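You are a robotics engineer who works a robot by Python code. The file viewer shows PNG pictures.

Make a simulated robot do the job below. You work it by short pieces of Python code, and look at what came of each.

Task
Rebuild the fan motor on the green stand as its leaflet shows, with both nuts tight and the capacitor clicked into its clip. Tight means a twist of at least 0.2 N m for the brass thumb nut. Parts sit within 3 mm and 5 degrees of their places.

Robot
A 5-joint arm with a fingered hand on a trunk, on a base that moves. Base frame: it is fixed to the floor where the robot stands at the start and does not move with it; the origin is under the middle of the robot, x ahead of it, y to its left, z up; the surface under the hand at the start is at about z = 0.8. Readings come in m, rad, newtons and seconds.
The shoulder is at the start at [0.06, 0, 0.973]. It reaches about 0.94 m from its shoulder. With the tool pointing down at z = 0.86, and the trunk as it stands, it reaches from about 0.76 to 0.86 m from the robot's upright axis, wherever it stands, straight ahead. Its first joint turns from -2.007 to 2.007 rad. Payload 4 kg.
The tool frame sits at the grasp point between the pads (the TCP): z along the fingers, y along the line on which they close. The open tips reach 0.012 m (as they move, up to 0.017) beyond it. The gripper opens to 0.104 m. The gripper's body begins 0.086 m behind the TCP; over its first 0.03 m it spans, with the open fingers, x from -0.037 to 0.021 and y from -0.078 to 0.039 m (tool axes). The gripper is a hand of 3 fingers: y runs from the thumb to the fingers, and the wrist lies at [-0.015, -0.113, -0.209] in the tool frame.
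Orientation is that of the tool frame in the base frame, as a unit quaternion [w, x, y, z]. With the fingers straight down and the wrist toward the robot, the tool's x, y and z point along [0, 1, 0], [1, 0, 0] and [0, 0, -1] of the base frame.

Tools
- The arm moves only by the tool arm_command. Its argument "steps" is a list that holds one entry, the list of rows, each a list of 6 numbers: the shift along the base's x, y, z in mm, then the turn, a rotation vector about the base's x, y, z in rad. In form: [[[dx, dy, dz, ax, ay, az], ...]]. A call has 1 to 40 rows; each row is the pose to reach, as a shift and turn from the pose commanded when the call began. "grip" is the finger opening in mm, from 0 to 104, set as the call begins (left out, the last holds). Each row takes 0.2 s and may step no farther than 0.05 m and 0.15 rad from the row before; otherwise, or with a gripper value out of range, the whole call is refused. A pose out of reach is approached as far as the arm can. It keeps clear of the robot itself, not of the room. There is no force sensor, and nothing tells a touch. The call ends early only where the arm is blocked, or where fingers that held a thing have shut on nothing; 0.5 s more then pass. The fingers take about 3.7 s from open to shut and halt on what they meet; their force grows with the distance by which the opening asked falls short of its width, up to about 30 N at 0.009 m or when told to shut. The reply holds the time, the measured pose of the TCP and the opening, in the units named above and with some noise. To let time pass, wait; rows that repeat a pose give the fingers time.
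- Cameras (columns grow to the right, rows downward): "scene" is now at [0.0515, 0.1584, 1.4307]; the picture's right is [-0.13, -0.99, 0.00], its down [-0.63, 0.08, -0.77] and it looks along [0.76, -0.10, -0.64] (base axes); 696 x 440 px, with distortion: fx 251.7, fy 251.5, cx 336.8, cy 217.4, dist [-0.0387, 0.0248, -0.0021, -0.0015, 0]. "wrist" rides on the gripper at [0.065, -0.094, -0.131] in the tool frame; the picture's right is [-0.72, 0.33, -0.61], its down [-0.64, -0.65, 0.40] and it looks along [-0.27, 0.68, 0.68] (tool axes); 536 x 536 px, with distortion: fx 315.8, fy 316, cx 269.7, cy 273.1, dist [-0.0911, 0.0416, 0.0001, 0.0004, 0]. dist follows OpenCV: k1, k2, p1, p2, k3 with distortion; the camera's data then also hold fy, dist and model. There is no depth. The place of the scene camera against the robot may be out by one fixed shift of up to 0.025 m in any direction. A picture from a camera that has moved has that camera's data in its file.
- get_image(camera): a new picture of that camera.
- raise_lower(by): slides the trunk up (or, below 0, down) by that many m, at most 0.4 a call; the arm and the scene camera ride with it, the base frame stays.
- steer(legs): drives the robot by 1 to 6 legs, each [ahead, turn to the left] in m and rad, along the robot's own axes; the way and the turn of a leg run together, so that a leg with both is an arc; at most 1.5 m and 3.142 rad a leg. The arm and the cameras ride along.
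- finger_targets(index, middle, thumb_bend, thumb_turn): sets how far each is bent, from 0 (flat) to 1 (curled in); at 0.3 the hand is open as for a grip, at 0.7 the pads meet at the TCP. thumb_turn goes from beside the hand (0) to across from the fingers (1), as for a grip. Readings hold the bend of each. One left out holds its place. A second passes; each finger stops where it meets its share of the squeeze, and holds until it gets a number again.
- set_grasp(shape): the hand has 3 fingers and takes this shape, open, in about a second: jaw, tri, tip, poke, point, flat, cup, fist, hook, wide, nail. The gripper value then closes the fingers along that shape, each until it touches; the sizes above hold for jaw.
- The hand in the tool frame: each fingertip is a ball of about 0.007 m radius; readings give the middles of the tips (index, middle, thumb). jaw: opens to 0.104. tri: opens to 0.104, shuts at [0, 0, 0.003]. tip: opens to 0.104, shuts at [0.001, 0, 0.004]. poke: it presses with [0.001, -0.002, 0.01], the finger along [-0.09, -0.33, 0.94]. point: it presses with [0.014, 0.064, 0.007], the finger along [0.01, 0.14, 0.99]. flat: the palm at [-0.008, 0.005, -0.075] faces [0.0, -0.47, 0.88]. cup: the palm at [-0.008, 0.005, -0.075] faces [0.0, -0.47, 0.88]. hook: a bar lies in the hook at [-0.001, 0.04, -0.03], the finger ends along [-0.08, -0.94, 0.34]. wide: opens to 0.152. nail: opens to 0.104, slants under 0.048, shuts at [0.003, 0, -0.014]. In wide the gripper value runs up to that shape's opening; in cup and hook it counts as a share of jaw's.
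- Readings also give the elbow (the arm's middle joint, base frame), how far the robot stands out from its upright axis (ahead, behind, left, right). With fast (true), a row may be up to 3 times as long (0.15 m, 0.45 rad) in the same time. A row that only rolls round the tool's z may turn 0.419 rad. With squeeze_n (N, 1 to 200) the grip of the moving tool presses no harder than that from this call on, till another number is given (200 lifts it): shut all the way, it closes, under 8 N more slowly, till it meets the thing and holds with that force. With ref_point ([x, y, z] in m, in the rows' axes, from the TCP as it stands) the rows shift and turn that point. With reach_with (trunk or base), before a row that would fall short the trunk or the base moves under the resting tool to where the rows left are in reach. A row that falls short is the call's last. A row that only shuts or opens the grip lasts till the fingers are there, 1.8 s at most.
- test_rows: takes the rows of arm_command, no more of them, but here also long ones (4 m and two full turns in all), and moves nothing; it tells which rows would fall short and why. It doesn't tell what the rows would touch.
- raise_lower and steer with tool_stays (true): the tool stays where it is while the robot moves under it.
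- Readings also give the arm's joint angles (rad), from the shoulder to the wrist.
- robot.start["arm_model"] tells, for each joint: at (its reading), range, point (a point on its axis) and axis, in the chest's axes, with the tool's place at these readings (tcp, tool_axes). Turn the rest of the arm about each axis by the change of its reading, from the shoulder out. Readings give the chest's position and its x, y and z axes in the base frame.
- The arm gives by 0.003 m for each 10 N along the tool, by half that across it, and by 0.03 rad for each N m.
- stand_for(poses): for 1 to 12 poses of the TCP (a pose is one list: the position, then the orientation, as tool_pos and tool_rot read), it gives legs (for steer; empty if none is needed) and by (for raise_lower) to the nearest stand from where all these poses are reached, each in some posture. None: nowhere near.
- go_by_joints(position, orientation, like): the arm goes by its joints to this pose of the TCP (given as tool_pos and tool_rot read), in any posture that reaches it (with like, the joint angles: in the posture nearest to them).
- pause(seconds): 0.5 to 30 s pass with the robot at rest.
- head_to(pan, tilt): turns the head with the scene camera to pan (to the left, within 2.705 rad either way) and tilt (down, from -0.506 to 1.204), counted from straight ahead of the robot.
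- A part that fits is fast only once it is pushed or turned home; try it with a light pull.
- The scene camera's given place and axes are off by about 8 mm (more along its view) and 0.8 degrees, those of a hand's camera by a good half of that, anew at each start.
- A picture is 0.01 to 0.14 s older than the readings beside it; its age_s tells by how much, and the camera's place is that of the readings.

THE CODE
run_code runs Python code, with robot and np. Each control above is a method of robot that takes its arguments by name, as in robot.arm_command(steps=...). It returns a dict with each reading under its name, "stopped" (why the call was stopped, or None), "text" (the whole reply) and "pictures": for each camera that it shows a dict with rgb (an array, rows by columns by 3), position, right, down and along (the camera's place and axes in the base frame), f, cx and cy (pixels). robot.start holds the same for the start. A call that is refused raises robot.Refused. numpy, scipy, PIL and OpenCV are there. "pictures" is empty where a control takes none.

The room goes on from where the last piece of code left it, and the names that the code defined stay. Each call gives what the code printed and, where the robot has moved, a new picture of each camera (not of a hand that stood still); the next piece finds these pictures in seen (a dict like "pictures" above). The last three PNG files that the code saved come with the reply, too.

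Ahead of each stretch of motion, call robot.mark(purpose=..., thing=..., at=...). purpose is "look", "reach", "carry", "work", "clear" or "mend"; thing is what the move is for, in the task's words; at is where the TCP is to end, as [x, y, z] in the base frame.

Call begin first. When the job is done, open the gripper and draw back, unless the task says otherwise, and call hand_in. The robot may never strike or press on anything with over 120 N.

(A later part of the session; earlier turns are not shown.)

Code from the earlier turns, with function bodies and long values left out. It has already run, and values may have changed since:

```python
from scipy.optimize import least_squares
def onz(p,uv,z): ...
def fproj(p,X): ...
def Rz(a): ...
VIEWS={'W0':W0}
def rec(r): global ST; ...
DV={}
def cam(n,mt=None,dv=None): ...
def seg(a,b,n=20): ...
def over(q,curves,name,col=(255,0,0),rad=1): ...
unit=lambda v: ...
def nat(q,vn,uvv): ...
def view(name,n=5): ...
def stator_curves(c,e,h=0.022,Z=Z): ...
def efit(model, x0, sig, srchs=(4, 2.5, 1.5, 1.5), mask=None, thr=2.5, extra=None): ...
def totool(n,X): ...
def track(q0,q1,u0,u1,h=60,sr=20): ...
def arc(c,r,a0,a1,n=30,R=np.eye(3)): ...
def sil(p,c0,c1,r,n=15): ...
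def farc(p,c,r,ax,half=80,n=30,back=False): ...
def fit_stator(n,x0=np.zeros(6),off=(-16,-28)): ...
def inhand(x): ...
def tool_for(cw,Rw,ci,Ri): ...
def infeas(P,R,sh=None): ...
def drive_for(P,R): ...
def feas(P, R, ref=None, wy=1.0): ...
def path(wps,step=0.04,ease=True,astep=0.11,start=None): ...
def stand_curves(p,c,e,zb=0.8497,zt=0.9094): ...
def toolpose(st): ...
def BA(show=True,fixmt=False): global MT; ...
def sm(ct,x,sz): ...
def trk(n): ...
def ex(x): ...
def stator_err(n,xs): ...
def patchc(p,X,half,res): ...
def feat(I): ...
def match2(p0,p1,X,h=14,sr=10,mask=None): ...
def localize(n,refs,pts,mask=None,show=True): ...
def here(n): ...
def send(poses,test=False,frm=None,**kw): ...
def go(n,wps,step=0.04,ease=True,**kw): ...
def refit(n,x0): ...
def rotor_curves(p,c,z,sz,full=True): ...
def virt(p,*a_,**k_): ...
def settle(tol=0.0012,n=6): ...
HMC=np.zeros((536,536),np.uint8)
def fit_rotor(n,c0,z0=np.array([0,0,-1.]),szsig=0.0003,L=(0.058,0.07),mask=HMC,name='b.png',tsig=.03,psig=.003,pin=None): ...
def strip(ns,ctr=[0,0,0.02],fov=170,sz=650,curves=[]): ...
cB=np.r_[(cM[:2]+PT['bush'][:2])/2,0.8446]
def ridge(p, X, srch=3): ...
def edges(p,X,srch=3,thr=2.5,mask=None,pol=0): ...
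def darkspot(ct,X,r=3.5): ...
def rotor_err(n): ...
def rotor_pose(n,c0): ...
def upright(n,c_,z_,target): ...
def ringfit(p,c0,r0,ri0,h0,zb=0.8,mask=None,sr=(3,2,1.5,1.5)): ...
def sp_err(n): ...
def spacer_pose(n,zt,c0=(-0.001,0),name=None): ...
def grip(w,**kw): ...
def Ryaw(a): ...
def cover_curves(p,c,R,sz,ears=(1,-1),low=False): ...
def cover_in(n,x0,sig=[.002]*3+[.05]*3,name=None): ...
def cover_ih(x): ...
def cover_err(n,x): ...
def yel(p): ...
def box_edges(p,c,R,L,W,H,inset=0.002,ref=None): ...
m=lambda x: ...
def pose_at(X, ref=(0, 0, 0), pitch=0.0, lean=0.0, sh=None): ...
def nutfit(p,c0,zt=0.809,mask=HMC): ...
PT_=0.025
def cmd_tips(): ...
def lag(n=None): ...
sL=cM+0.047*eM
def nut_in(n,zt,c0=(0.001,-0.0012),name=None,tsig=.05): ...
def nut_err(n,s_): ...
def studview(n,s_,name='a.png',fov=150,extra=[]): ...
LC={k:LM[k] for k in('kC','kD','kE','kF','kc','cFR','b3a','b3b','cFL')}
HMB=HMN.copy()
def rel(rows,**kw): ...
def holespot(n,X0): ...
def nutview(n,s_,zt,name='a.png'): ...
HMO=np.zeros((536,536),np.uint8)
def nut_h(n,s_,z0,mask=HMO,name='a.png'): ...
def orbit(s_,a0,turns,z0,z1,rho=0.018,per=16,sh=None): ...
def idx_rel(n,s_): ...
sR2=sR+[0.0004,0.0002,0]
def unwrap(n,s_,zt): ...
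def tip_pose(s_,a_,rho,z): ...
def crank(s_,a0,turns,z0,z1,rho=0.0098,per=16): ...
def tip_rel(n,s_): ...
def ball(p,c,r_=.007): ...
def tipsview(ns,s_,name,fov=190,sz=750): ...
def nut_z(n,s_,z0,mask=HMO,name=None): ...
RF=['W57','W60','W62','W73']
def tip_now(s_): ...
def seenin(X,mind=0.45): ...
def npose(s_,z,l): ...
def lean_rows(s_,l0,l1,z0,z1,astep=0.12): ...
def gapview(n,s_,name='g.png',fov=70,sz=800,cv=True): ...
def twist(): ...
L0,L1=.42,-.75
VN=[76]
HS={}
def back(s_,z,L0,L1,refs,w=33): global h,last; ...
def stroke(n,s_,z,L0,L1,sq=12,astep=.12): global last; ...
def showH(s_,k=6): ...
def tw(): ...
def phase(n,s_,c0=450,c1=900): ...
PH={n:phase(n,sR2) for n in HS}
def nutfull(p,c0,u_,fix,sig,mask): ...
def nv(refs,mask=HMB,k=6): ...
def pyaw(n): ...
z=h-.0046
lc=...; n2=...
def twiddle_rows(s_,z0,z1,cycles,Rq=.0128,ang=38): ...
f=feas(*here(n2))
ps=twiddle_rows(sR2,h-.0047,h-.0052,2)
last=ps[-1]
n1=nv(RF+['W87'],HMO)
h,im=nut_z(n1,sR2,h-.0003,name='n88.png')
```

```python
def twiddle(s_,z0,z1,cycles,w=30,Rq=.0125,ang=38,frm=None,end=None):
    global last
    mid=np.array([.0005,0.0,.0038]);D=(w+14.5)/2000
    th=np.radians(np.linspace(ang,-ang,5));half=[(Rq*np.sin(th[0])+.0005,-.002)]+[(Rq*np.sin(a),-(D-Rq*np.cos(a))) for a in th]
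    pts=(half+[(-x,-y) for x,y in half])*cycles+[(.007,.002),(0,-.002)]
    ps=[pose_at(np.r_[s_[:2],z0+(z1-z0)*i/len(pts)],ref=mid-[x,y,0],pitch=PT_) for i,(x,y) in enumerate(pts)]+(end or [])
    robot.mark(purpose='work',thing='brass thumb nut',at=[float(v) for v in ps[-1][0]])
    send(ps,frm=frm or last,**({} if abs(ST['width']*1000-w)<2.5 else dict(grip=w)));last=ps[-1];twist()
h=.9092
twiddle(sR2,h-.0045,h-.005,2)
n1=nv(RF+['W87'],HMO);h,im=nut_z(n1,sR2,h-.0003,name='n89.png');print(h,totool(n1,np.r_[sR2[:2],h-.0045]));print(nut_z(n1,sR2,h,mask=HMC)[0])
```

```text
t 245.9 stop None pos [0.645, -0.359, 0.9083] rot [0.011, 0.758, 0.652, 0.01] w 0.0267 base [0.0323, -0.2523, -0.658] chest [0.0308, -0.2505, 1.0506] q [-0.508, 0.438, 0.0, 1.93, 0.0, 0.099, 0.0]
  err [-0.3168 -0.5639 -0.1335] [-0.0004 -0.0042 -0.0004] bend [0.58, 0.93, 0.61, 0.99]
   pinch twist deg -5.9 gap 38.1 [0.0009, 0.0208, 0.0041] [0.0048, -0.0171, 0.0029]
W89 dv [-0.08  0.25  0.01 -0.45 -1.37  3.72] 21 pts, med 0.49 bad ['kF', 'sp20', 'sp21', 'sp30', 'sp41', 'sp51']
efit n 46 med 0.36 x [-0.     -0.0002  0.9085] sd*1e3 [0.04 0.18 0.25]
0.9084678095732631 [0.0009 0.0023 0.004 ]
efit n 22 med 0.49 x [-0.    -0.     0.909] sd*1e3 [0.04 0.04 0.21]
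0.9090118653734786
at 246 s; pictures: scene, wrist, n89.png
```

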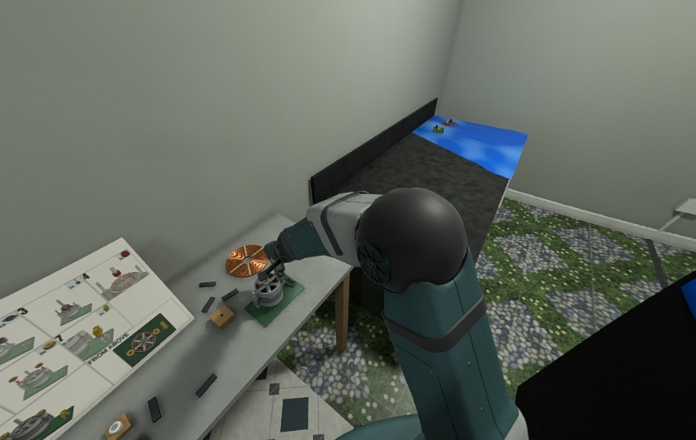

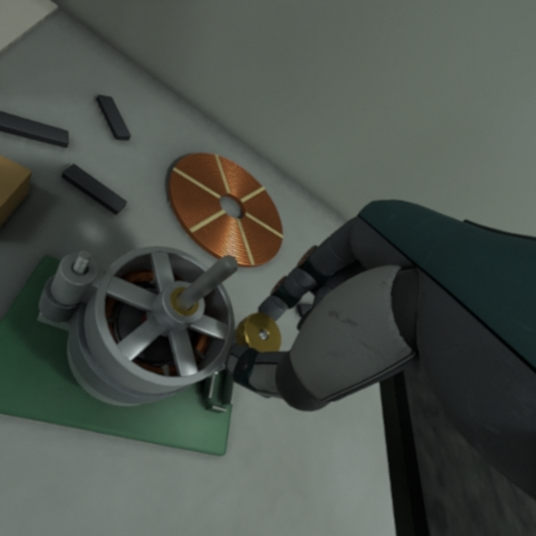

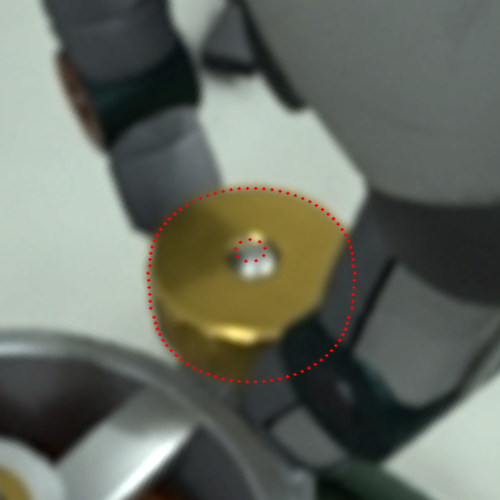

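```python
print({k:np.round(v,3).tolist() for k,v in LC.items()})
view('W90',8)
LT={k:v for k,v in LC.items() if k.startswith('sp') };LMo={k:v for k,v in LC.items() if v[2]>.85}
def resid(n,refs,pts):
    o={}
    for k,Y in pts.items():
        ms=[m for m in(match2(cam(r_),cam(n),Y,mask=HMO) for r_ in refs) if m]
        if ms:m=max(ms,key=lambda m:m[1]);o[k]=np.round((onz(cam(n),m[0],Y[2]).ravel()-Y)[:2]*1000,1).tolist()
    print(n,o)
localize('W90',RF,LC,mask=HMO);resid('W90',['W87'],LC);resid('W88',['W87'],LC);resid('W87',['W62'],LC)
tipsview(['W88','W90'],sR2,'t90.png',fov=150)
```

```text
{'kC': [0.786, -0.389, 0.806], 'kD': [0.775, -0.313, 0.807], 'kE': [0.835, -0.267, 0.806], 'kF': [0.905, -0.295, 0.806], 'kc': [0.846, -0.342, 0.806], 'cFR': [0.605, -0.414, 0.805], 'b3a': [0.757, -0.203, 0.806], 'b3b': [0.753, -0.252, 0.806], 'cFL': [0.582, -0.247, 0.805], 'sp00': [0.641, -0.279, 0.895], 'sp01': [0.631, -0.28, 0.895], 'sp10': [0.612, -0.295, 0.895], 'sp11': [0.608, -0.304, 0.895], 'sp20': [0.612, -0.328, 0.895], 'sp21': [0.618, -0.336, 0.895], 'sp30': [0.64, -0.345, 0.895], 'sp31': [0.65, -0.343, 0.895], 'sp40': [0.669, -0.329, 0.895], 'sp41': [0.673, -0.319, 0.895], 'sp50': [0.669, -0.296, 0.895], 'sp51': [0.663, -0.288, 0.895], 'eL': [0.633, -0.26, 0.897]}
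W90 dv [-0.02  0.25 -0.07 -0.54 -1.29  3.36] 21 pts, med 0.46 bad ['sp01', 'sp20', 'sp21', 'sp30', 'sp41', 'sp51']
W90 {'kC': [0.3, 0.0], 'kD': [-0.1, 0.1], 'kE': [0.3, 0.2], 'kF': [1.0, 0.4], 'kc': [0.9, -0.6], 'cFR': [-0.1, -0.3], 'b3a': [-0.4, 0.0], 'b3b': [-0.4, -0.1], 'sp00': [0.3, -0.2], 'sp01': [0.2, 0.1], 'sp10': [-0.0, 0.2], 'sp11': [0.1, 0.2], 'sp20': [-0.1, 0.4], 'sp21': [-0.3, 0.4], 'sp30': [-0.5, 0.2], 'sp31': [-0.3, -0.1], 'sp40': [0.1, 0.3], 'sp41': [-0.2, 0.1], 'sp51': [0.2, -0.3], 'eL': [-0.1, -0.2]}
W88 {'kC': [0.0, 0.3], 'kD': [-0.1, 0.1], 'kE': [0.0, 0.1], 'kF': [0.0, 0.1], 'kc': [-0.0, -0.2], 'cFR': [0.1, -0.1], 'b3a': [-0.1, 0.0], 'b3b': [-0.1, 0.1], 'sp00': [0.0, 0.1], 'sp01': [-0.1, -0.0], 'sp10': [-0.1, -0.0], 'sp11': [0.1, -0.0], 'sp20': [0.1, 0.1], 'sp21': [0.0, 0.1], 'sp31': [0.0, -0.0], 'sp40': [-0.2, -0.2], 'sp41': [0.1, -0.4], 'sp50': [0.2, 0.0], 'sp51': [0.0, -0.0], 'eL': [0.0, -0.1]}
W87 {'kC': [-0.2, -0.0], 'kD': [0.1, -0.1], 'kE': [-0.2, -0.1], 'kF': [-0.3, 0.1], 'kc': [0.5, -0.1], 'cFR': [0.0, 0.2], 'b3a': [-0.1, -0.1], 'b3b': [0.2, 0.0], 'sp00': [0.1, 0.1], 'sp01': [0.1, 0.1], 'sp10': [-0.1, -0.1], 'sp11': [-0.1, 0.0], 'sp20': [-0.1, -0.3], 'sp21': [-0.1, 0.1], 'sp30': [0.2, 0.6], 'sp31': [0.3, 0.3], 'sp40': [-0.8, -1.1], 'sp41': [-0.1, -0.7], 'sp51': [0.2, 0.0], 'eL': [-0.1, 0.0]}
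at 246 s; pictures: t90.png
```

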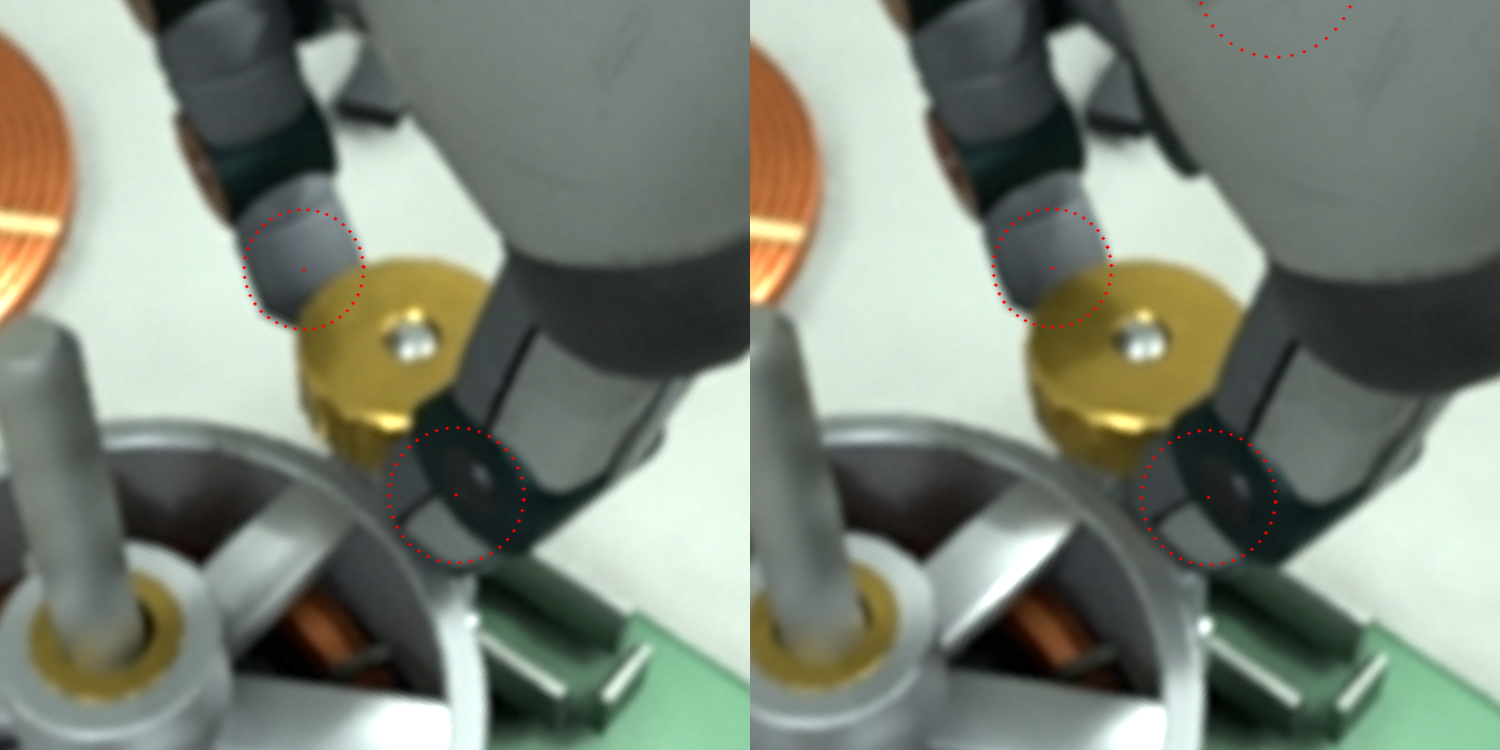

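```python
f=feas(*here('W90'));z=.9047
ps=lean_rows(sR2,0,L0,z,z,.14)
robot.mark(purpose='reach',thing='brass thumb nut',at=[float(v) for v in ps[-1][0]])
send(ps,frm=f,grip=36);last=ps[-1];twist();VN[0]=90
LK={k:v for k,v in LC.items() if k[0] in 'kb'};LS={k:v for k,v in LC.items() if k[0] not in 'kb'}
n1=nv(['W75','W84'],HMO,10);resid(n1,['W84'],LC)
localize(n1,['W75','W84'],LK,mask=HMO);resid(n1,['W84'],LC)
localize(n1,['W75','W84'],LS,mask=HMO);resid(n1,['W84'],LC)
h,im=nut_z(n1,sR2,.9088,name='n91.png');HS[n1]=h;print(h);
for k in('W85','W86','W87'):HS.pop(k,None)
showH(sR2,3)
```

```text
t 247.7 stop None pos [0.6486, -0.3584, 0.9077] rot [0.164, 0.533, 0.82, -0.128] w 0.0345 base [0.0322, -0.2523, -0.66] chest [0.0309, -0.2506, 1.0506] q [-0.557, 0.433, 0.0, 1.951, 0.0, 0.037, -0.663]
  err [ 0.2436 -1.0937 -0.4945] [ 0.0019  0.0006 -0.002 ] bend [0.55, 0.93, 0.57, 1.0]
   pinch twist deg 0.8 gap 51.1 [0.0008, 0.0248, 0.0038] [0.0001, -0.0263, 0.003]
W91 dv [-0.04  0.52  1.02 -2.57 -1.54  5.23] 20 pts, med 0.59 bad ['kD', 'sp00', 'sp01', 'sp10', 'sp11', 'sp20', 'sp21', 'sp41', 'sp51']
W91 {'kD': [0.1, 0.5], 'kE': [-0.3, 0.3], 'kF': [0.4, 0.5], 'kc': [0.6, 0.5], 'cFR': [-0.1, -0.4], 'b3a': [-0.8, -0.2], 'b3b': [-0.8, 0.4], 'sp00': [0.5, -0.2], 'sp01': [0.4, -0.1], 'sp10': [0.3, 0.2], 'sp11': [0.1, 0.3], 'sp20': [-0.1, 0.3], 'sp21': [-0.3, 0.4], 'sp30': [-0.4, 0.2], 'sp31': [-0.2, 0.0], 'sp40': [-0.1, -0.2], 'sp41': [0.8, -0.3], 'sp50': [0.3, -0.3], 'sp51': [0.4, -0.3], 'eL': [-0.1, 0.0]}
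W91 dv [ 0.09  0.48  0.84  0.56 -0.51  1.46] 6 pts, med 0.13 bad ['kc']
W91 {'kD': [0.1, 0.2], 'kE': [-0.1, -0.2], 'kF': [0.2, -0.2], 'kc': [0.2, 0.1], 'cFR': [-0.4, 0.2], 'b3a': [0.0, -0.2], 'b3b': [-0.3, 0.3], 'sp00': [0.9, -0.2], 'sp01': [0.8, -0.1], 'sp10': [0.7, 0.3], 'sp11': [0.4, 0.4], 'sp20': [0.1, 0.5], 'sp21': [-0.1, 0.5], 'sp30': [-0.4, 0.3], 'sp31': [-0.2, 0.1], 'sp40': [-0.0, -0.2], 'sp41': [0.9, -0.4], 'sp50': [0.6, -0.4], 'sp51': [0.8, -0.3], 'eL': [0.5, 0.1]}
W91 dv [ 0.04  0.65  1.23  0.01  0.51 15.57] 14 pts, med 0.25 bad ['cFR', 'eL']
W91 {'kD': [-0.4, 2.1], 'kE': [-1.3, 2.6], 'kF': [-0.7, 3.4], 'kc': [-0.0, 3.0], 'cFR': [0.4, -0.5], 'b3a': [-2.0, 1.5], 'b3b': [-1.7, 1.9], 'sp00': [0.2, -0.1], 'sp01': [0.1, -0.2], 'sp10': [0.0, -0.0], 'sp11': [-0.1, 0.0], 'sp20': [-0.1, 0.0], 'sp21': [-0.2, 0.1], 'sp30': [-0.2, 0.1], 'sp31': [-0.1, 0.1], 'sp40': [-0.0, 0.1], 'sp41': [0.8, 0.1], 'sp50': [0.2, 0.0], 'sp51': [0.2, -0.0], 'eL': [-0.5, 0.1]}
efit n 68 med 0.49 x [0.     0.     0.9093] sd*1e3 [0.03 0.03 0.08]
0.9093491474705994
{'W83': np.float64(910.13), 'W84': np.float64(910.03), 'W91': np.float64(909.35)}
at 248 s; pictures: scene, wrist, n91.png, u.png, g.png
```

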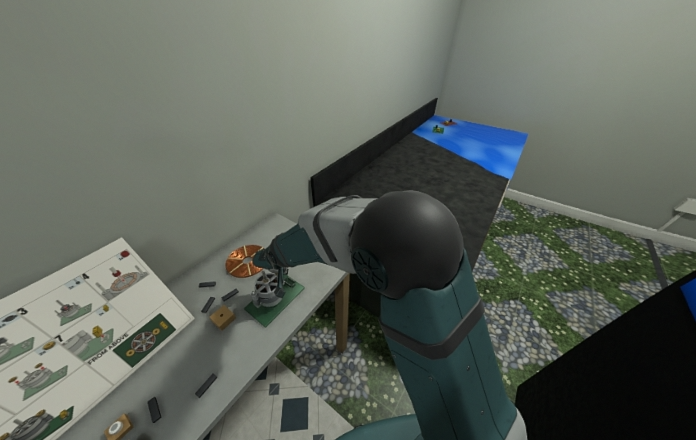

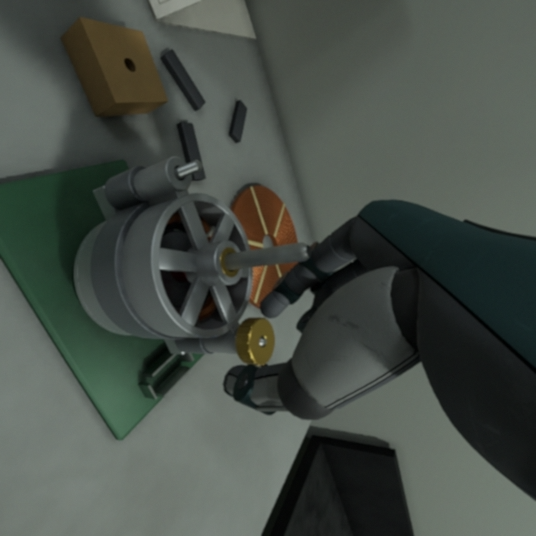

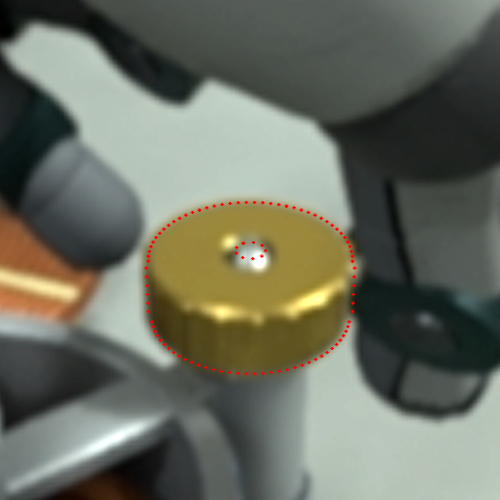

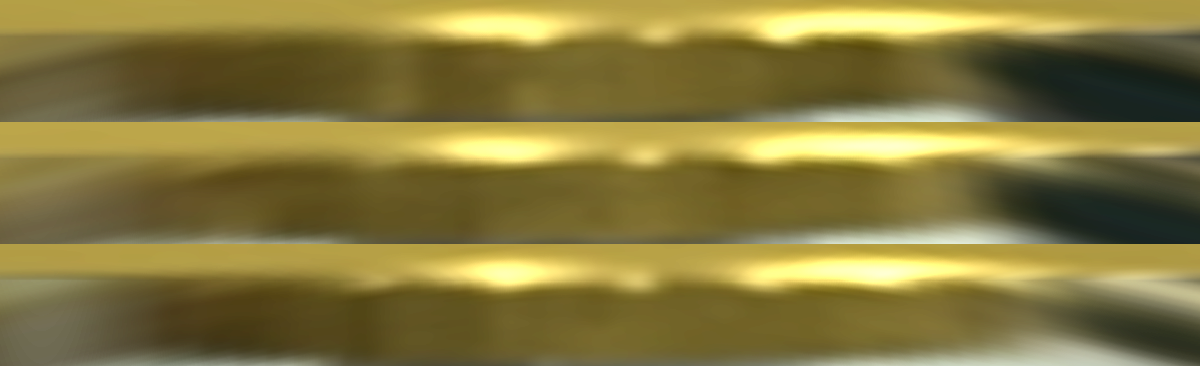

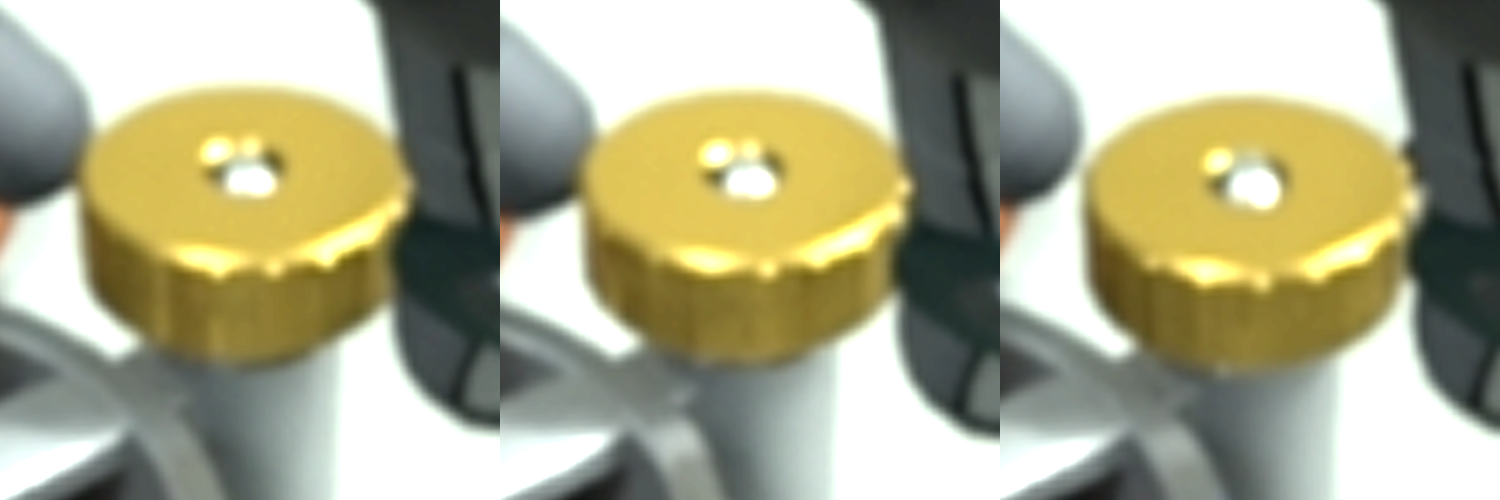

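```python
c0S=np.r_[cB[:2],0];sR0=sR2.copy();sL0=sL.copy();SP=np.array([.0004,0,-.015]);SPS={}
def TS(X,sp=None):
    sp=SP if sp is None else sp;return (np.array(X)-c0S)@Rz(sp[2]).T+c0S+[sp[0],sp[1],0]
def camS(n,sp=None):
    sp=SPS.get(n,np.zeros(3)) if sp is None else sp
    q=cam(n);Q=Rz(-sp[2]);q['position']=Q@(q['position']-c0S-[sp[0],sp[1],0])+c0S
    for k in('right','down','along'):q[k]=Q@q[k]
    return q
def loc2(n,refs,mask=HMO):
    global SP
    sp=SP.copy()
    for it in range(2):
        X=[];Uu=[];on=[];nm=[];pn=[cam(n),camS(n,sp)];pr=[[cam(r_) for r_ in refs],[camS(r_) for r_ in refs]]
        for k,Y in LC.items():
            s_=int(k in LS);ms=[m for m in(match2(p_,pn[s_],Y,mask=mask) for p_ in pr[s_]) if m]
            if ms:m=max(ms,key=lambda m:m[1]);X.append(Y);Uu.append(m[0]);on.append(s_);nm.append(k)
        X=np.array(X);Uu=np.array(Uu);on=np.array(on)[:,None]
        so=least_squares(lambda d:np.r_[((fproj(cam(n,None,d[:6]),np.where(on,TS(X,d[6:]),X))-Uu)/0.2).ravel(),d[:3]/0.001,d[3:6]/0.002,(d[6:]-SP)/[.002,.002,.04]],np.r_[DV.get(n,np.zeros(6)),sp],loss='cauchy',f_scale=2,x_scale=.001)
        DV[n]=so.x[:6];sp=so.x[6:]
    res=np.linalg.norm(so.fun[:-9].reshape(-1,2),axis=1)*.2;SP=SPS[n]=sp
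    print(n,'dv',np.round(DV[n]*1000,1),'stand',np.round(sp[:2]*1000,2),'%.2f deg'%np.degrees(sp[2]),len(nm),int(on.sum()),'med',np.round(np.median(res),2),[k for k,r_ in zip(nm,res) if r_>.6])
def nv2(refs,mask=HMO,k=6):
    VN[0]+=1;n=f'W{VN[0]}';view(n,k);loc2(n,refs,mask);return n
DV['W91']=np.zeros(6);loc2('W91',['W75','W84']);sR2=TS(sR0);h=HS['W91']=nut_z('W91',sR2,.9093)[0];print(h,phase('W91',sR2),pyaw('W91'))
z=h-.0045;f=feas(*here('W91'))
robot.mark(purpose='work',thing='brass thumb nut',at=[float(v) for v in npose(sR2,z,0)[0]])
grip(0,squeeze_n=25);twist()
ps=lean_rows(sR2,L0,.12,z,z,.10);send(ps,frm=f);last=ps[-1];twist();lc=.12
RG=['W75','W85','W86','W87','W62']
n2=nv2(RG);HS[n2]=h;print(pyaw(n2),phase(n2,TS(sR0),300,700));showH(TS(sR0),3)
```

```text
W91 dv [0.  0.4 1.2 0.4 0.6 2.1] stand [ 0.59 -0.18] -0.80 deg 20 14 med 0.19 ['kc', 'cFR', 'eL']
efit n 68 med 0.49 x [0.     0.     0.9093] sd*1e3 [0.03 0.03 0.08]
0.909349955211419 -5.83942143758797 (np.float64(24.0), np.float64(23.3))
t 249.2 stop None pos [0.6484, -0.3586, 0.9074] rot [0.163, 0.535, 0.819, -0.129] w 0.0165 base [0.0322, -0.2523, -0.66] chest [0.0308, -0.2507, 1.0506] q [-0.555, 0.433, 0.0, 1.951, 0.0, 0.037, -0.661]
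   [[0.0008, 0.0145, 0.0042], [-0.0083, -0.0036, -0.0524], [0.0016, -0.0184, 0.0028]] [0.64, 0.96, 0.62, 1.0]
   pinch twist deg -1.4 gap 32.9 [0.0008, 0.0145, 0.0042] [0.0016, -0.0184, 0.0028]
t 250.9 stop None pos [0.6484, -0.3593, 0.9081] rot [0.027, 0.695, 0.716, -0.056] w 0.0155 base [0.0322, -0.2523, -0.66] chest [0.0308, -0.2508, 1.0506] q [-0.525, 0.463, 0.0, 1.857, 0.0, 0.208, -0.206]
  err [-0.4601 -0.3243 -0.8112] [ 0.0023  0.0025 -0.0022] bend [0.64, 1.0, 0.62, 1.0]
   pinch twist deg 4.9 gap 32.9 [0.0008, 0.0145, 0.0042] [-0.002, -0.0182, 0.0022]
W92 dv [0.4 0.7 0.8 1.6 2.1 0.7] stand [ 0.69 -0.03] -0.68 deg 20 14 med 0.23 ['cFR', 'sp40', 'sp41', 'eL']
(np.float64(6.1), np.float64(2.2)) 4.535996733870047
{'W84': np.float64(910.03), 'W91': np.float64(909.35), 'W92': np.float64(909.35)}
at 251 s; pictures: scene, wrist, u.png, g.png
```

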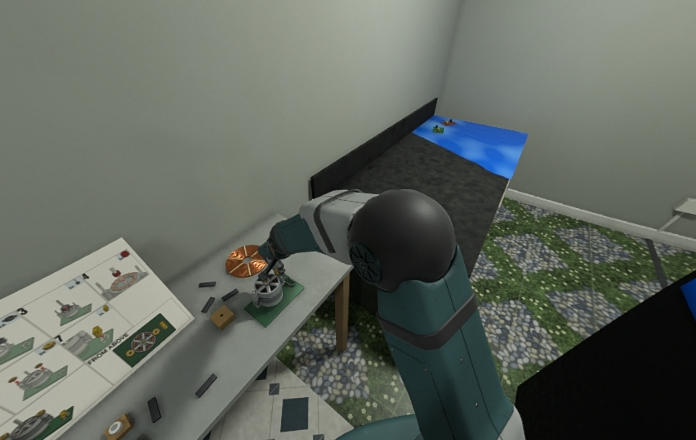

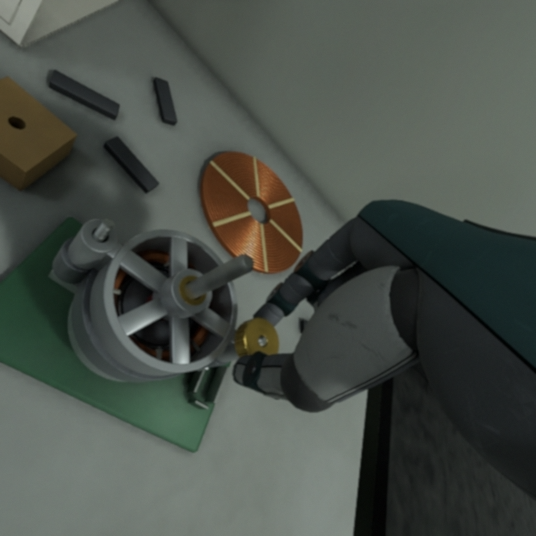

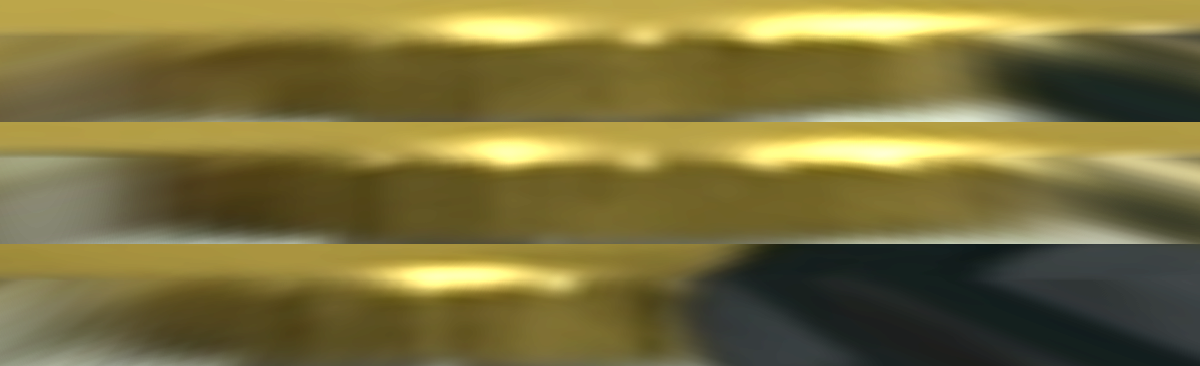

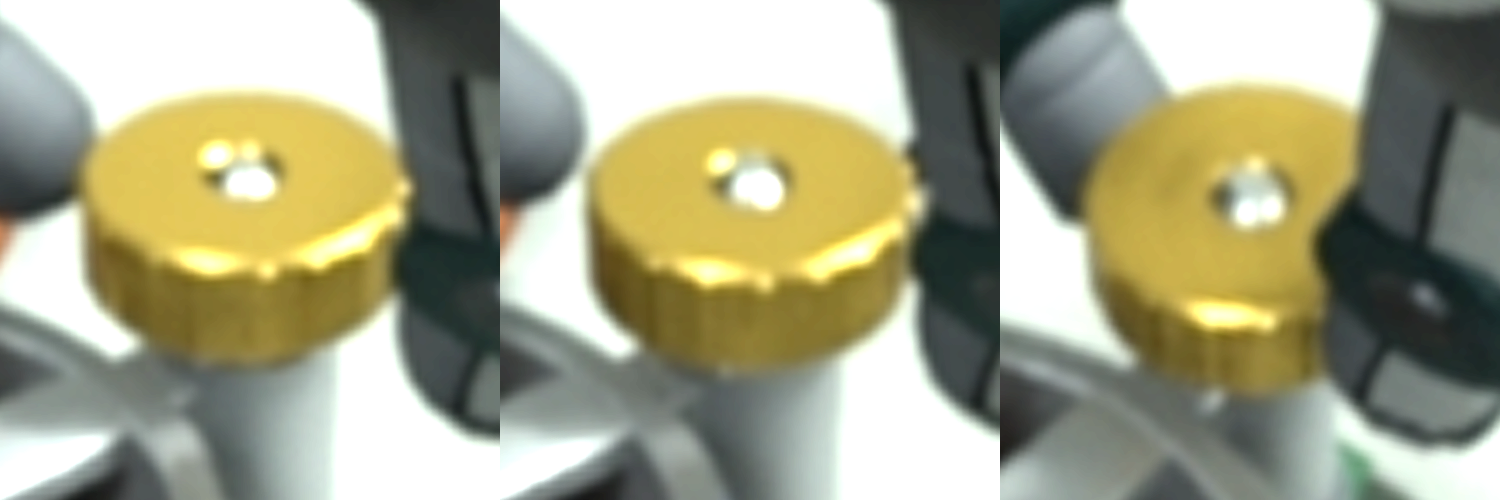

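```python
for l in (-.15,-.42,-.75):
    ps=lean_rows(sR2,lc,l,z,z,.11);send(ps,frm=last);last=ps[-1];lc=l;twist()
    n2=nv2(RG+['W61','W60']);HS[n2]=h;print(pyaw(n2))
    if tw()>9 or abs(np.degrees(SP[2]))>2:break
showH(TS(sR0),5)
```

```text
t 252.5 stop None pos [0.6481, -0.3598, 0.9078] rot [-0.059, 0.824, 0.562, 0.049] w 0.0159 base [0.0323, -0.2523, -0.66] chest [0.0307, -0.251, 1.0506] q [-0.494, 0.454, 0.0, 1.89, 0.0, 0.178, 0.255]
  err [-0.4256  0.0418 -0.9978] [-0.0016  0.0027  0.0035] bend [0.64, 1.0, 0.61, 1.0]
   pinch twist deg -1.4 gap 32.3 [0.0005, 0.0142, 0.0046] [0.0013, -0.018, 0.0029]
W93 dv [0.7 0.3 0.2 2.1 2.6 0.8] stand [1.   0.04] -0.54 deg 17 10 med 0.27 ['kc', 'sp30', 'sp41']
(np.float64(-22.1), np.float64(-19.9))
t 253.8 stop None pos [0.6479, -0.3601, 0.9076] rot [-0.104, 0.888, 0.408, 0.182] w 0.0161 base [0.0322, -0.2523, -0.658] chest [0.0309, -0.2508, 1.0506] q [-0.475, 0.424, 0.0, 2.019, 0.0, -0.024, 0.667]
  err [-0.0198  0.8189 -1.0974] [ 0.001  -0.0009 -0.0007] bend [0.64, 1.0, 0.62, 1.0]
   pinch twist deg 2.3 gap 33.1 [0.0006, 0.015, 0.0047] [-0.0007, -0.018, 0.0022]
W94 dv [-0.3  0.4  0.4 -0.5  1.6 -0.4] stand [0.47 0.47] -0.86 deg 13 7 med 0.16 ['kc', 'sp51']
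(np.float64(-36.4), np.float64(-38.4))
t 255.1 stop None pos [0.6449, -0.3616, 0.9078] rot [-0.127, 0.887, 0.28, 0.344] w 0.0161 base [0.0322, -0.2523, -0.66] chest [0.0309, -0.2507, 1.0506] q [-0.466, 0.435, 0.0, 2.185, 0.0, -0.405, 1.026]
  err [-0.7441  0.1326 -0.2786] [ 0.0028 -0.0006 -0.0016] bend [0.64, 1.0, 0.62, 1.0]
   pinch twist deg 2.3 gap 33.1 [0.0006, 0.015, 0.0047] [-0.0007, -0.018, 0.0022]
W95 dv [0.7 1.  0.  0.4 3.3 0.3] stand [0.66 0.25] -0.98 deg 14 7 med 0.15 ['b3a']
(np.float64(-49.6), np.float64(-51.8))
{'W91': np.float64(909.35), 'W92': np.float64(909.35), 'W93': np.float64(909.35), 'W94': np.float64(909.35), 'W95': np.float64(909.35)}
at 255 s; pictures: scene, wrist, u.png, g.png
```

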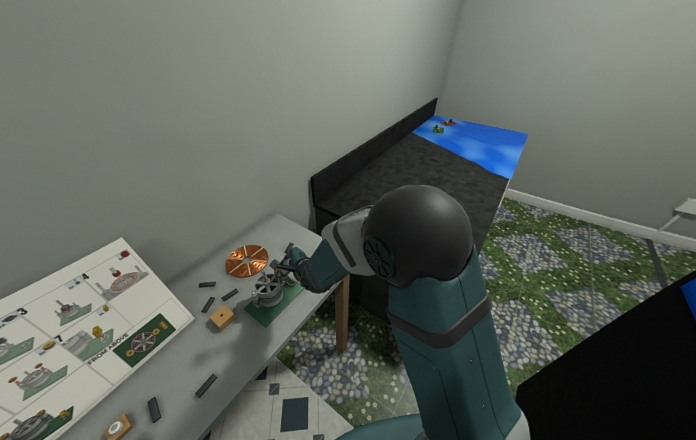

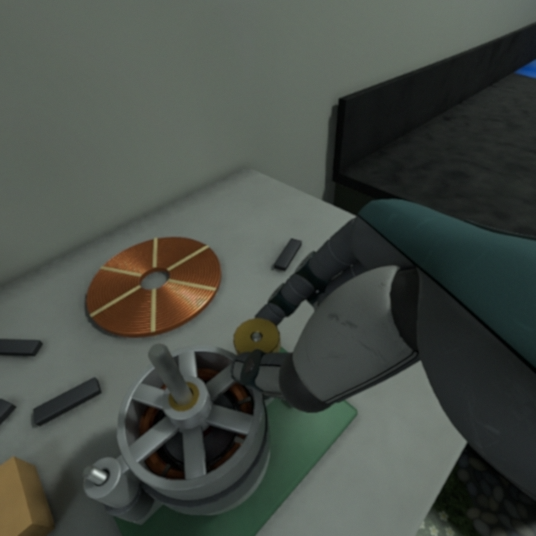

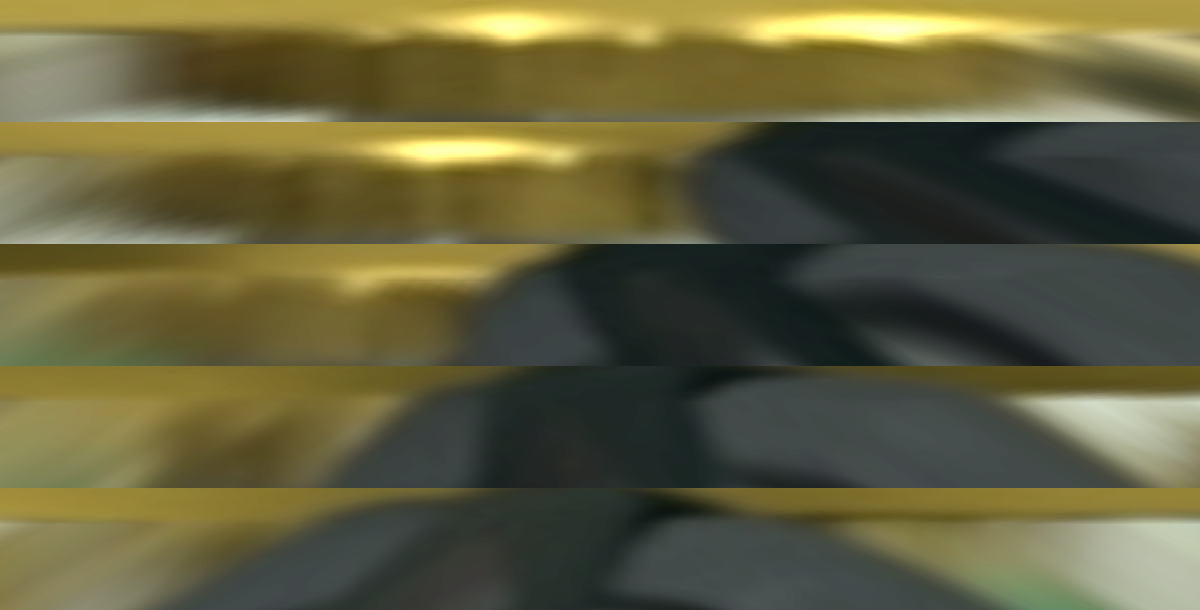

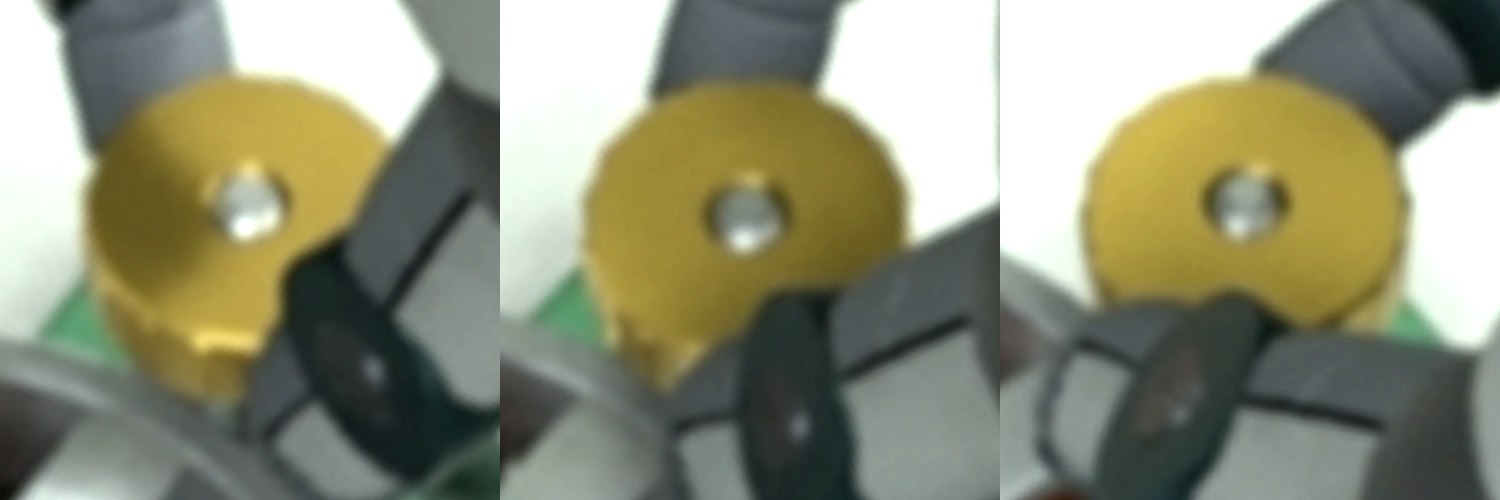

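```python
for k in('W92','W93','W94','W95'):HS.pop(k,None)
RG=['W75','W85','W86','W87','W62','W61','W60']
def back2(s0,L0,L1,refs,w=33):
    global last,h
    s_=TS(s0);ps=lean_rows(s_,L1,L0,h-.0046,h-.0046,.14)
    robot.mark(purpose='reach',thing='brass thumb nut',at=[float(v) for v in ps[-1][0]])
    send([last]+ps,frm=last,grip=w);last=ps[-1]
    n=nv2(refs,k=8);s_=TS(s0);h,im=nut_z(n,s_,h);HS[n]=h;PH[n]=phase(n,s_)-np.degrees(SP[2]);print(n,'nut top %.5f'%h,'phase %.1f'%PH[n],'centre in tool',totool(n,np.r_[s_[:2],h-.0045]));return n
def stroke2(n,s0,ls,sq=25,astep=.12):
    global last,lc
    s_=TS(s0);last=feas(*here(n));z=h-.0044
    robot.mark(purpose='work',thing='brass thumb nut',at=[float(v) for v in npose(s_,z,ls[-1])[0]])
    for i,(a,b) in enumerate(zip(ls[:-1],ls[1:])):
        ps=lean_rows(s_,a,b,z,z,astep)
        send(([last] if i==0 else [])+ps,frm=last,**(dict(grip=0,squeeze_n=sq) if i==0 else {}));last=ps[-1];lc=b;twist()
        if tw()>8 or ST['stopped']:return True
    return False
PH['W91']=phase('W91',TS(sR0,SPS['W91']))+.8
n1=back2(sR0,L0,L1,['W75','W84'])
hit=stroke2(n1,sR0,[L0,-.05,L1])
n2=nv2(RG);print(hit)
if not hit and abs(np.degrees(SP[2]))<1.6:n1=back2(sR0,L0,L1,['W75','W84'])
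showH(TS(sR0),4);print(PH)
```

```text
t 259.3 stop None pos [0.6475, -0.357, 0.9081] rot [0.163, 0.534, 0.82, -0.129] w 0.0332 base [0.0322, -0.2523, -0.66] chest [0.0309, -0.2506, 1.0506] q [-0.557, 0.435, 0.0, 1.951, 0.0, 0.038, -0.661]
  err [-0.4594 -0.4225 -0.9306] [ 0.0029  0.0034 -0.0044] bend [0.56, 0.93, 0.57, 1.0]
W96 dv [ 0.6  1.6  0.5 -0.5  0.2  0.6] stand [0.55 0.77] -1.03 deg 19 13 med 0.23 ['kc', 'cFR', 'sp30', 'sp41']
efit n 62 med 0.32 x [0.     0.     0.9092] sd*1e3 [0.03 0.03 0.08]
W96 nut top 0.90919 phase 6.6 centre in tool [-0.0003 -0.0017  0.0039]
t 262.3 stop None pos [0.6491, -0.3588, 0.9083] rot [-0.03, 0.781, 0.624, 0.007] w 0.0164 base [0.0323, -0.2523, -0.66] chest [0.0313, -0.2504, 1.0506] q [-0.504, 0.461, 0.0, 1.868, 0.0, 0.206, 0.084]
  err [ 0.0786 -0.4595 -1.0941] [-0.0021  0.0008  0.0021] bend [0.65, 1.0, 0.62, 1.0]
   pinch twist deg 9.9 gap 32.6 [0.0025, 0.0132, 0.0043] [-0.0031, -0.0188, 0.0016]
W97 dv [ 0.9  0.7  0.9 -0.   0.5  3.2] stand [0.85 0.17] -0.79 deg 20 13 med 0.19 ['cFR', 'sp40', 'sp41', 'eL']
True
{'W83': np.float64(910.13), 'W84': np.float64(910.03), 'W91': np.float64(909.35), 'W96': np.float64(909.19)}
{'W75': np.float64(9.346092372852661), 'W77': np.float64(0.8498694005194785), 'W78': np.float64(8.332734207409947), 'W79': np.float64(-5.187482212784916), 'W80': np.float64(-9.526012948111564), 'W81': np.float64(-2.5665044731994806), 'W82': np.float64(3.358917545850707), 'W83': np.float64(-1.666446725877667), 'W84': np.float64(-3.7753909747019656), 'W91': np.float64(-5.03942143758797), 'W96': np.float64(6.6385965032949805)}
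at 262 s; pictures: scene, wrist, u.png, g.png
```

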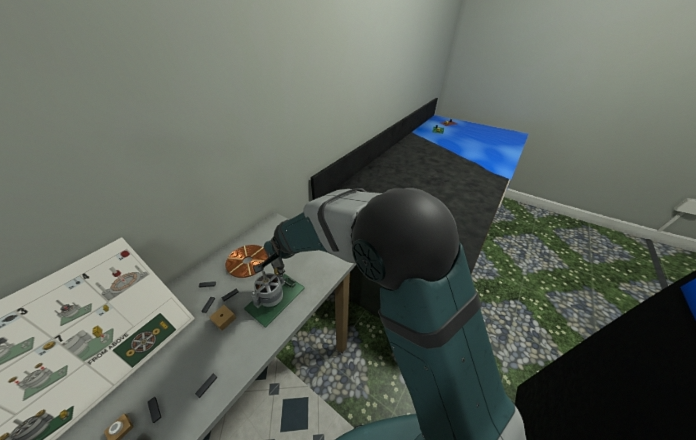

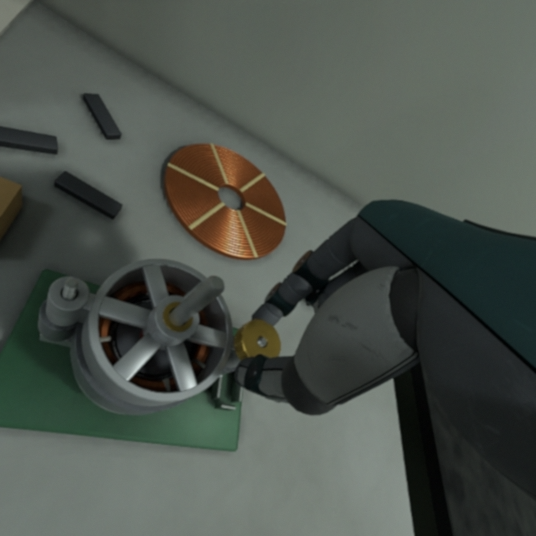

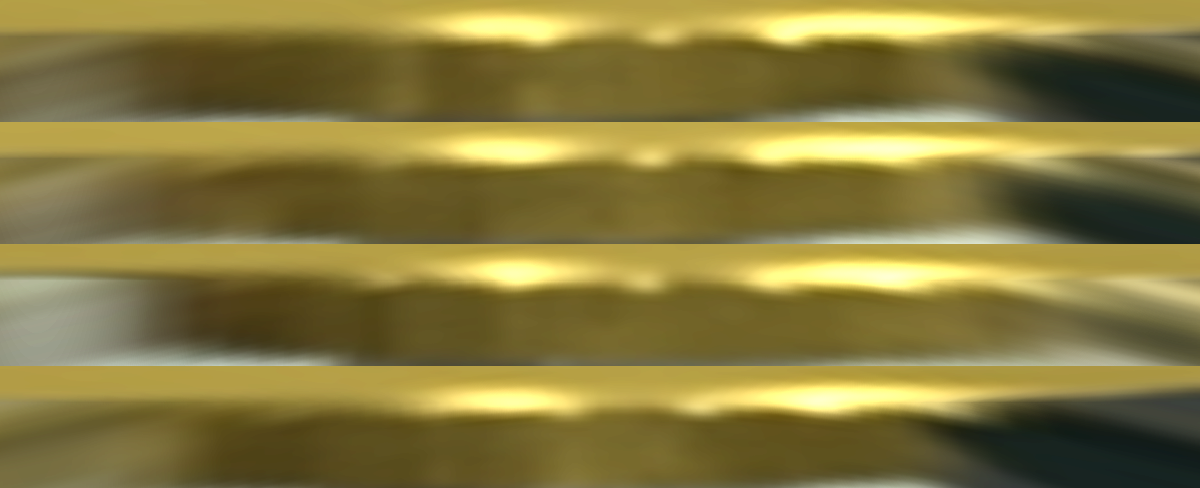

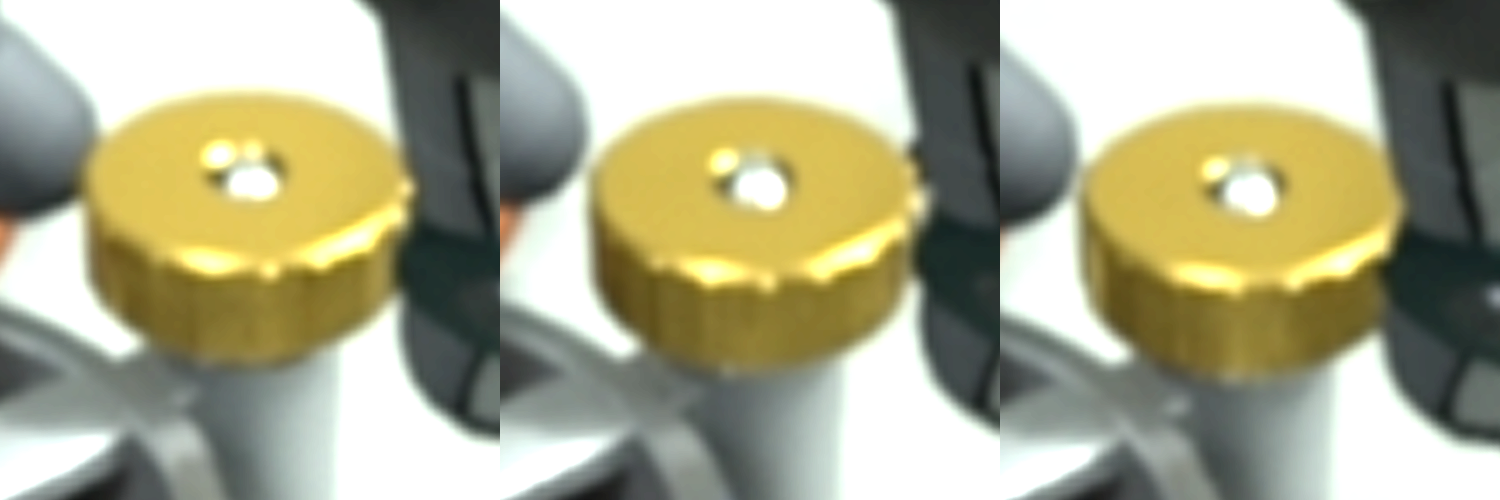

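```python
z=h-.0044;sN=TS(sR0,SPS['W96']);HS[n2]=h
for l in (-.17,-.30):
    ps=lean_rows(sN,lc,l,z,z,.11);send(ps,frm=last);last=ps[-1];lc=l;twist()
    n2=nv2(RG+['W93','W94']);HS[n2]=h;print(pyaw(n2))
    if tw()>22 or abs(np.degrees(SP[2]))>2:break
showH(TS(sR0),4)
```

```text
t 263.3 stop None pos [0.6494, -0.3603, 0.909] rot [-0.063, 0.831, 0.549, 0.059] w 0.0165 base [0.0323, -0.2523, -0.66] chest [0.0313, -0.2506, 1.0505] q [-0.492, 0.45, 0.0, 1.901, 0.0, 0.164, 0.291]
  err [ 0.5839 -0.9316 -0.4193] [-0.0013  0.0006  0.0008] bend [0.65, 1.0, 0.62, 1.0]
   pinch twist deg 4.3 gap 32.3 [0.0014, 0.0135, 0.0039] [-0.001, -0.0187, 0.0027]
W98 dv [ 0.2  0.7 -0.1  0.4  0.4  0.4] stand [0.94 0.28] -0.58 deg 20 13 med 0.17 []
(np.float64(-18.3), np.float64(-21.6))
t 264.2 stop None pos [0.649, -0.3607, 0.9089] rot [-0.086, 0.868, 0.473, 0.122] w 0.0165 base [0.0322, -0.2523, -0.66] chest [0.0312, -0.2506, 1.0505] q [-0.482, 0.435, 0.0, 1.958, 0.0, 0.077, 0.494]
  err [ 0.7908 -0.7108 -0.3001] [-0.0034 -0.0029  0.0023] bend [0.65, 1.0, 0.62, 1.0]
   pinch twist deg 4.3 gap 32.3 [0.0014, 0.0135, 0.0039] [-0.001, -0.0187, 0.0027]
W99 dv [-0.2  0.6 -0.5  0.8 -0.1  0.3] stand [0.5  0.32] -0.68 deg 17 11 med 0.21 ['kc', 'sp20', 'sp40', 'sp41']
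(np.float64(-27.8), np.float64(-30.9))
{'W96': np.float64(909.19), 'W97': np.float64(909.19), 'W98': np.float64(909.19), 'W99': np.float64(909.19)}
at 264 s; pictures: scene, wrist, u.png, g.png
```

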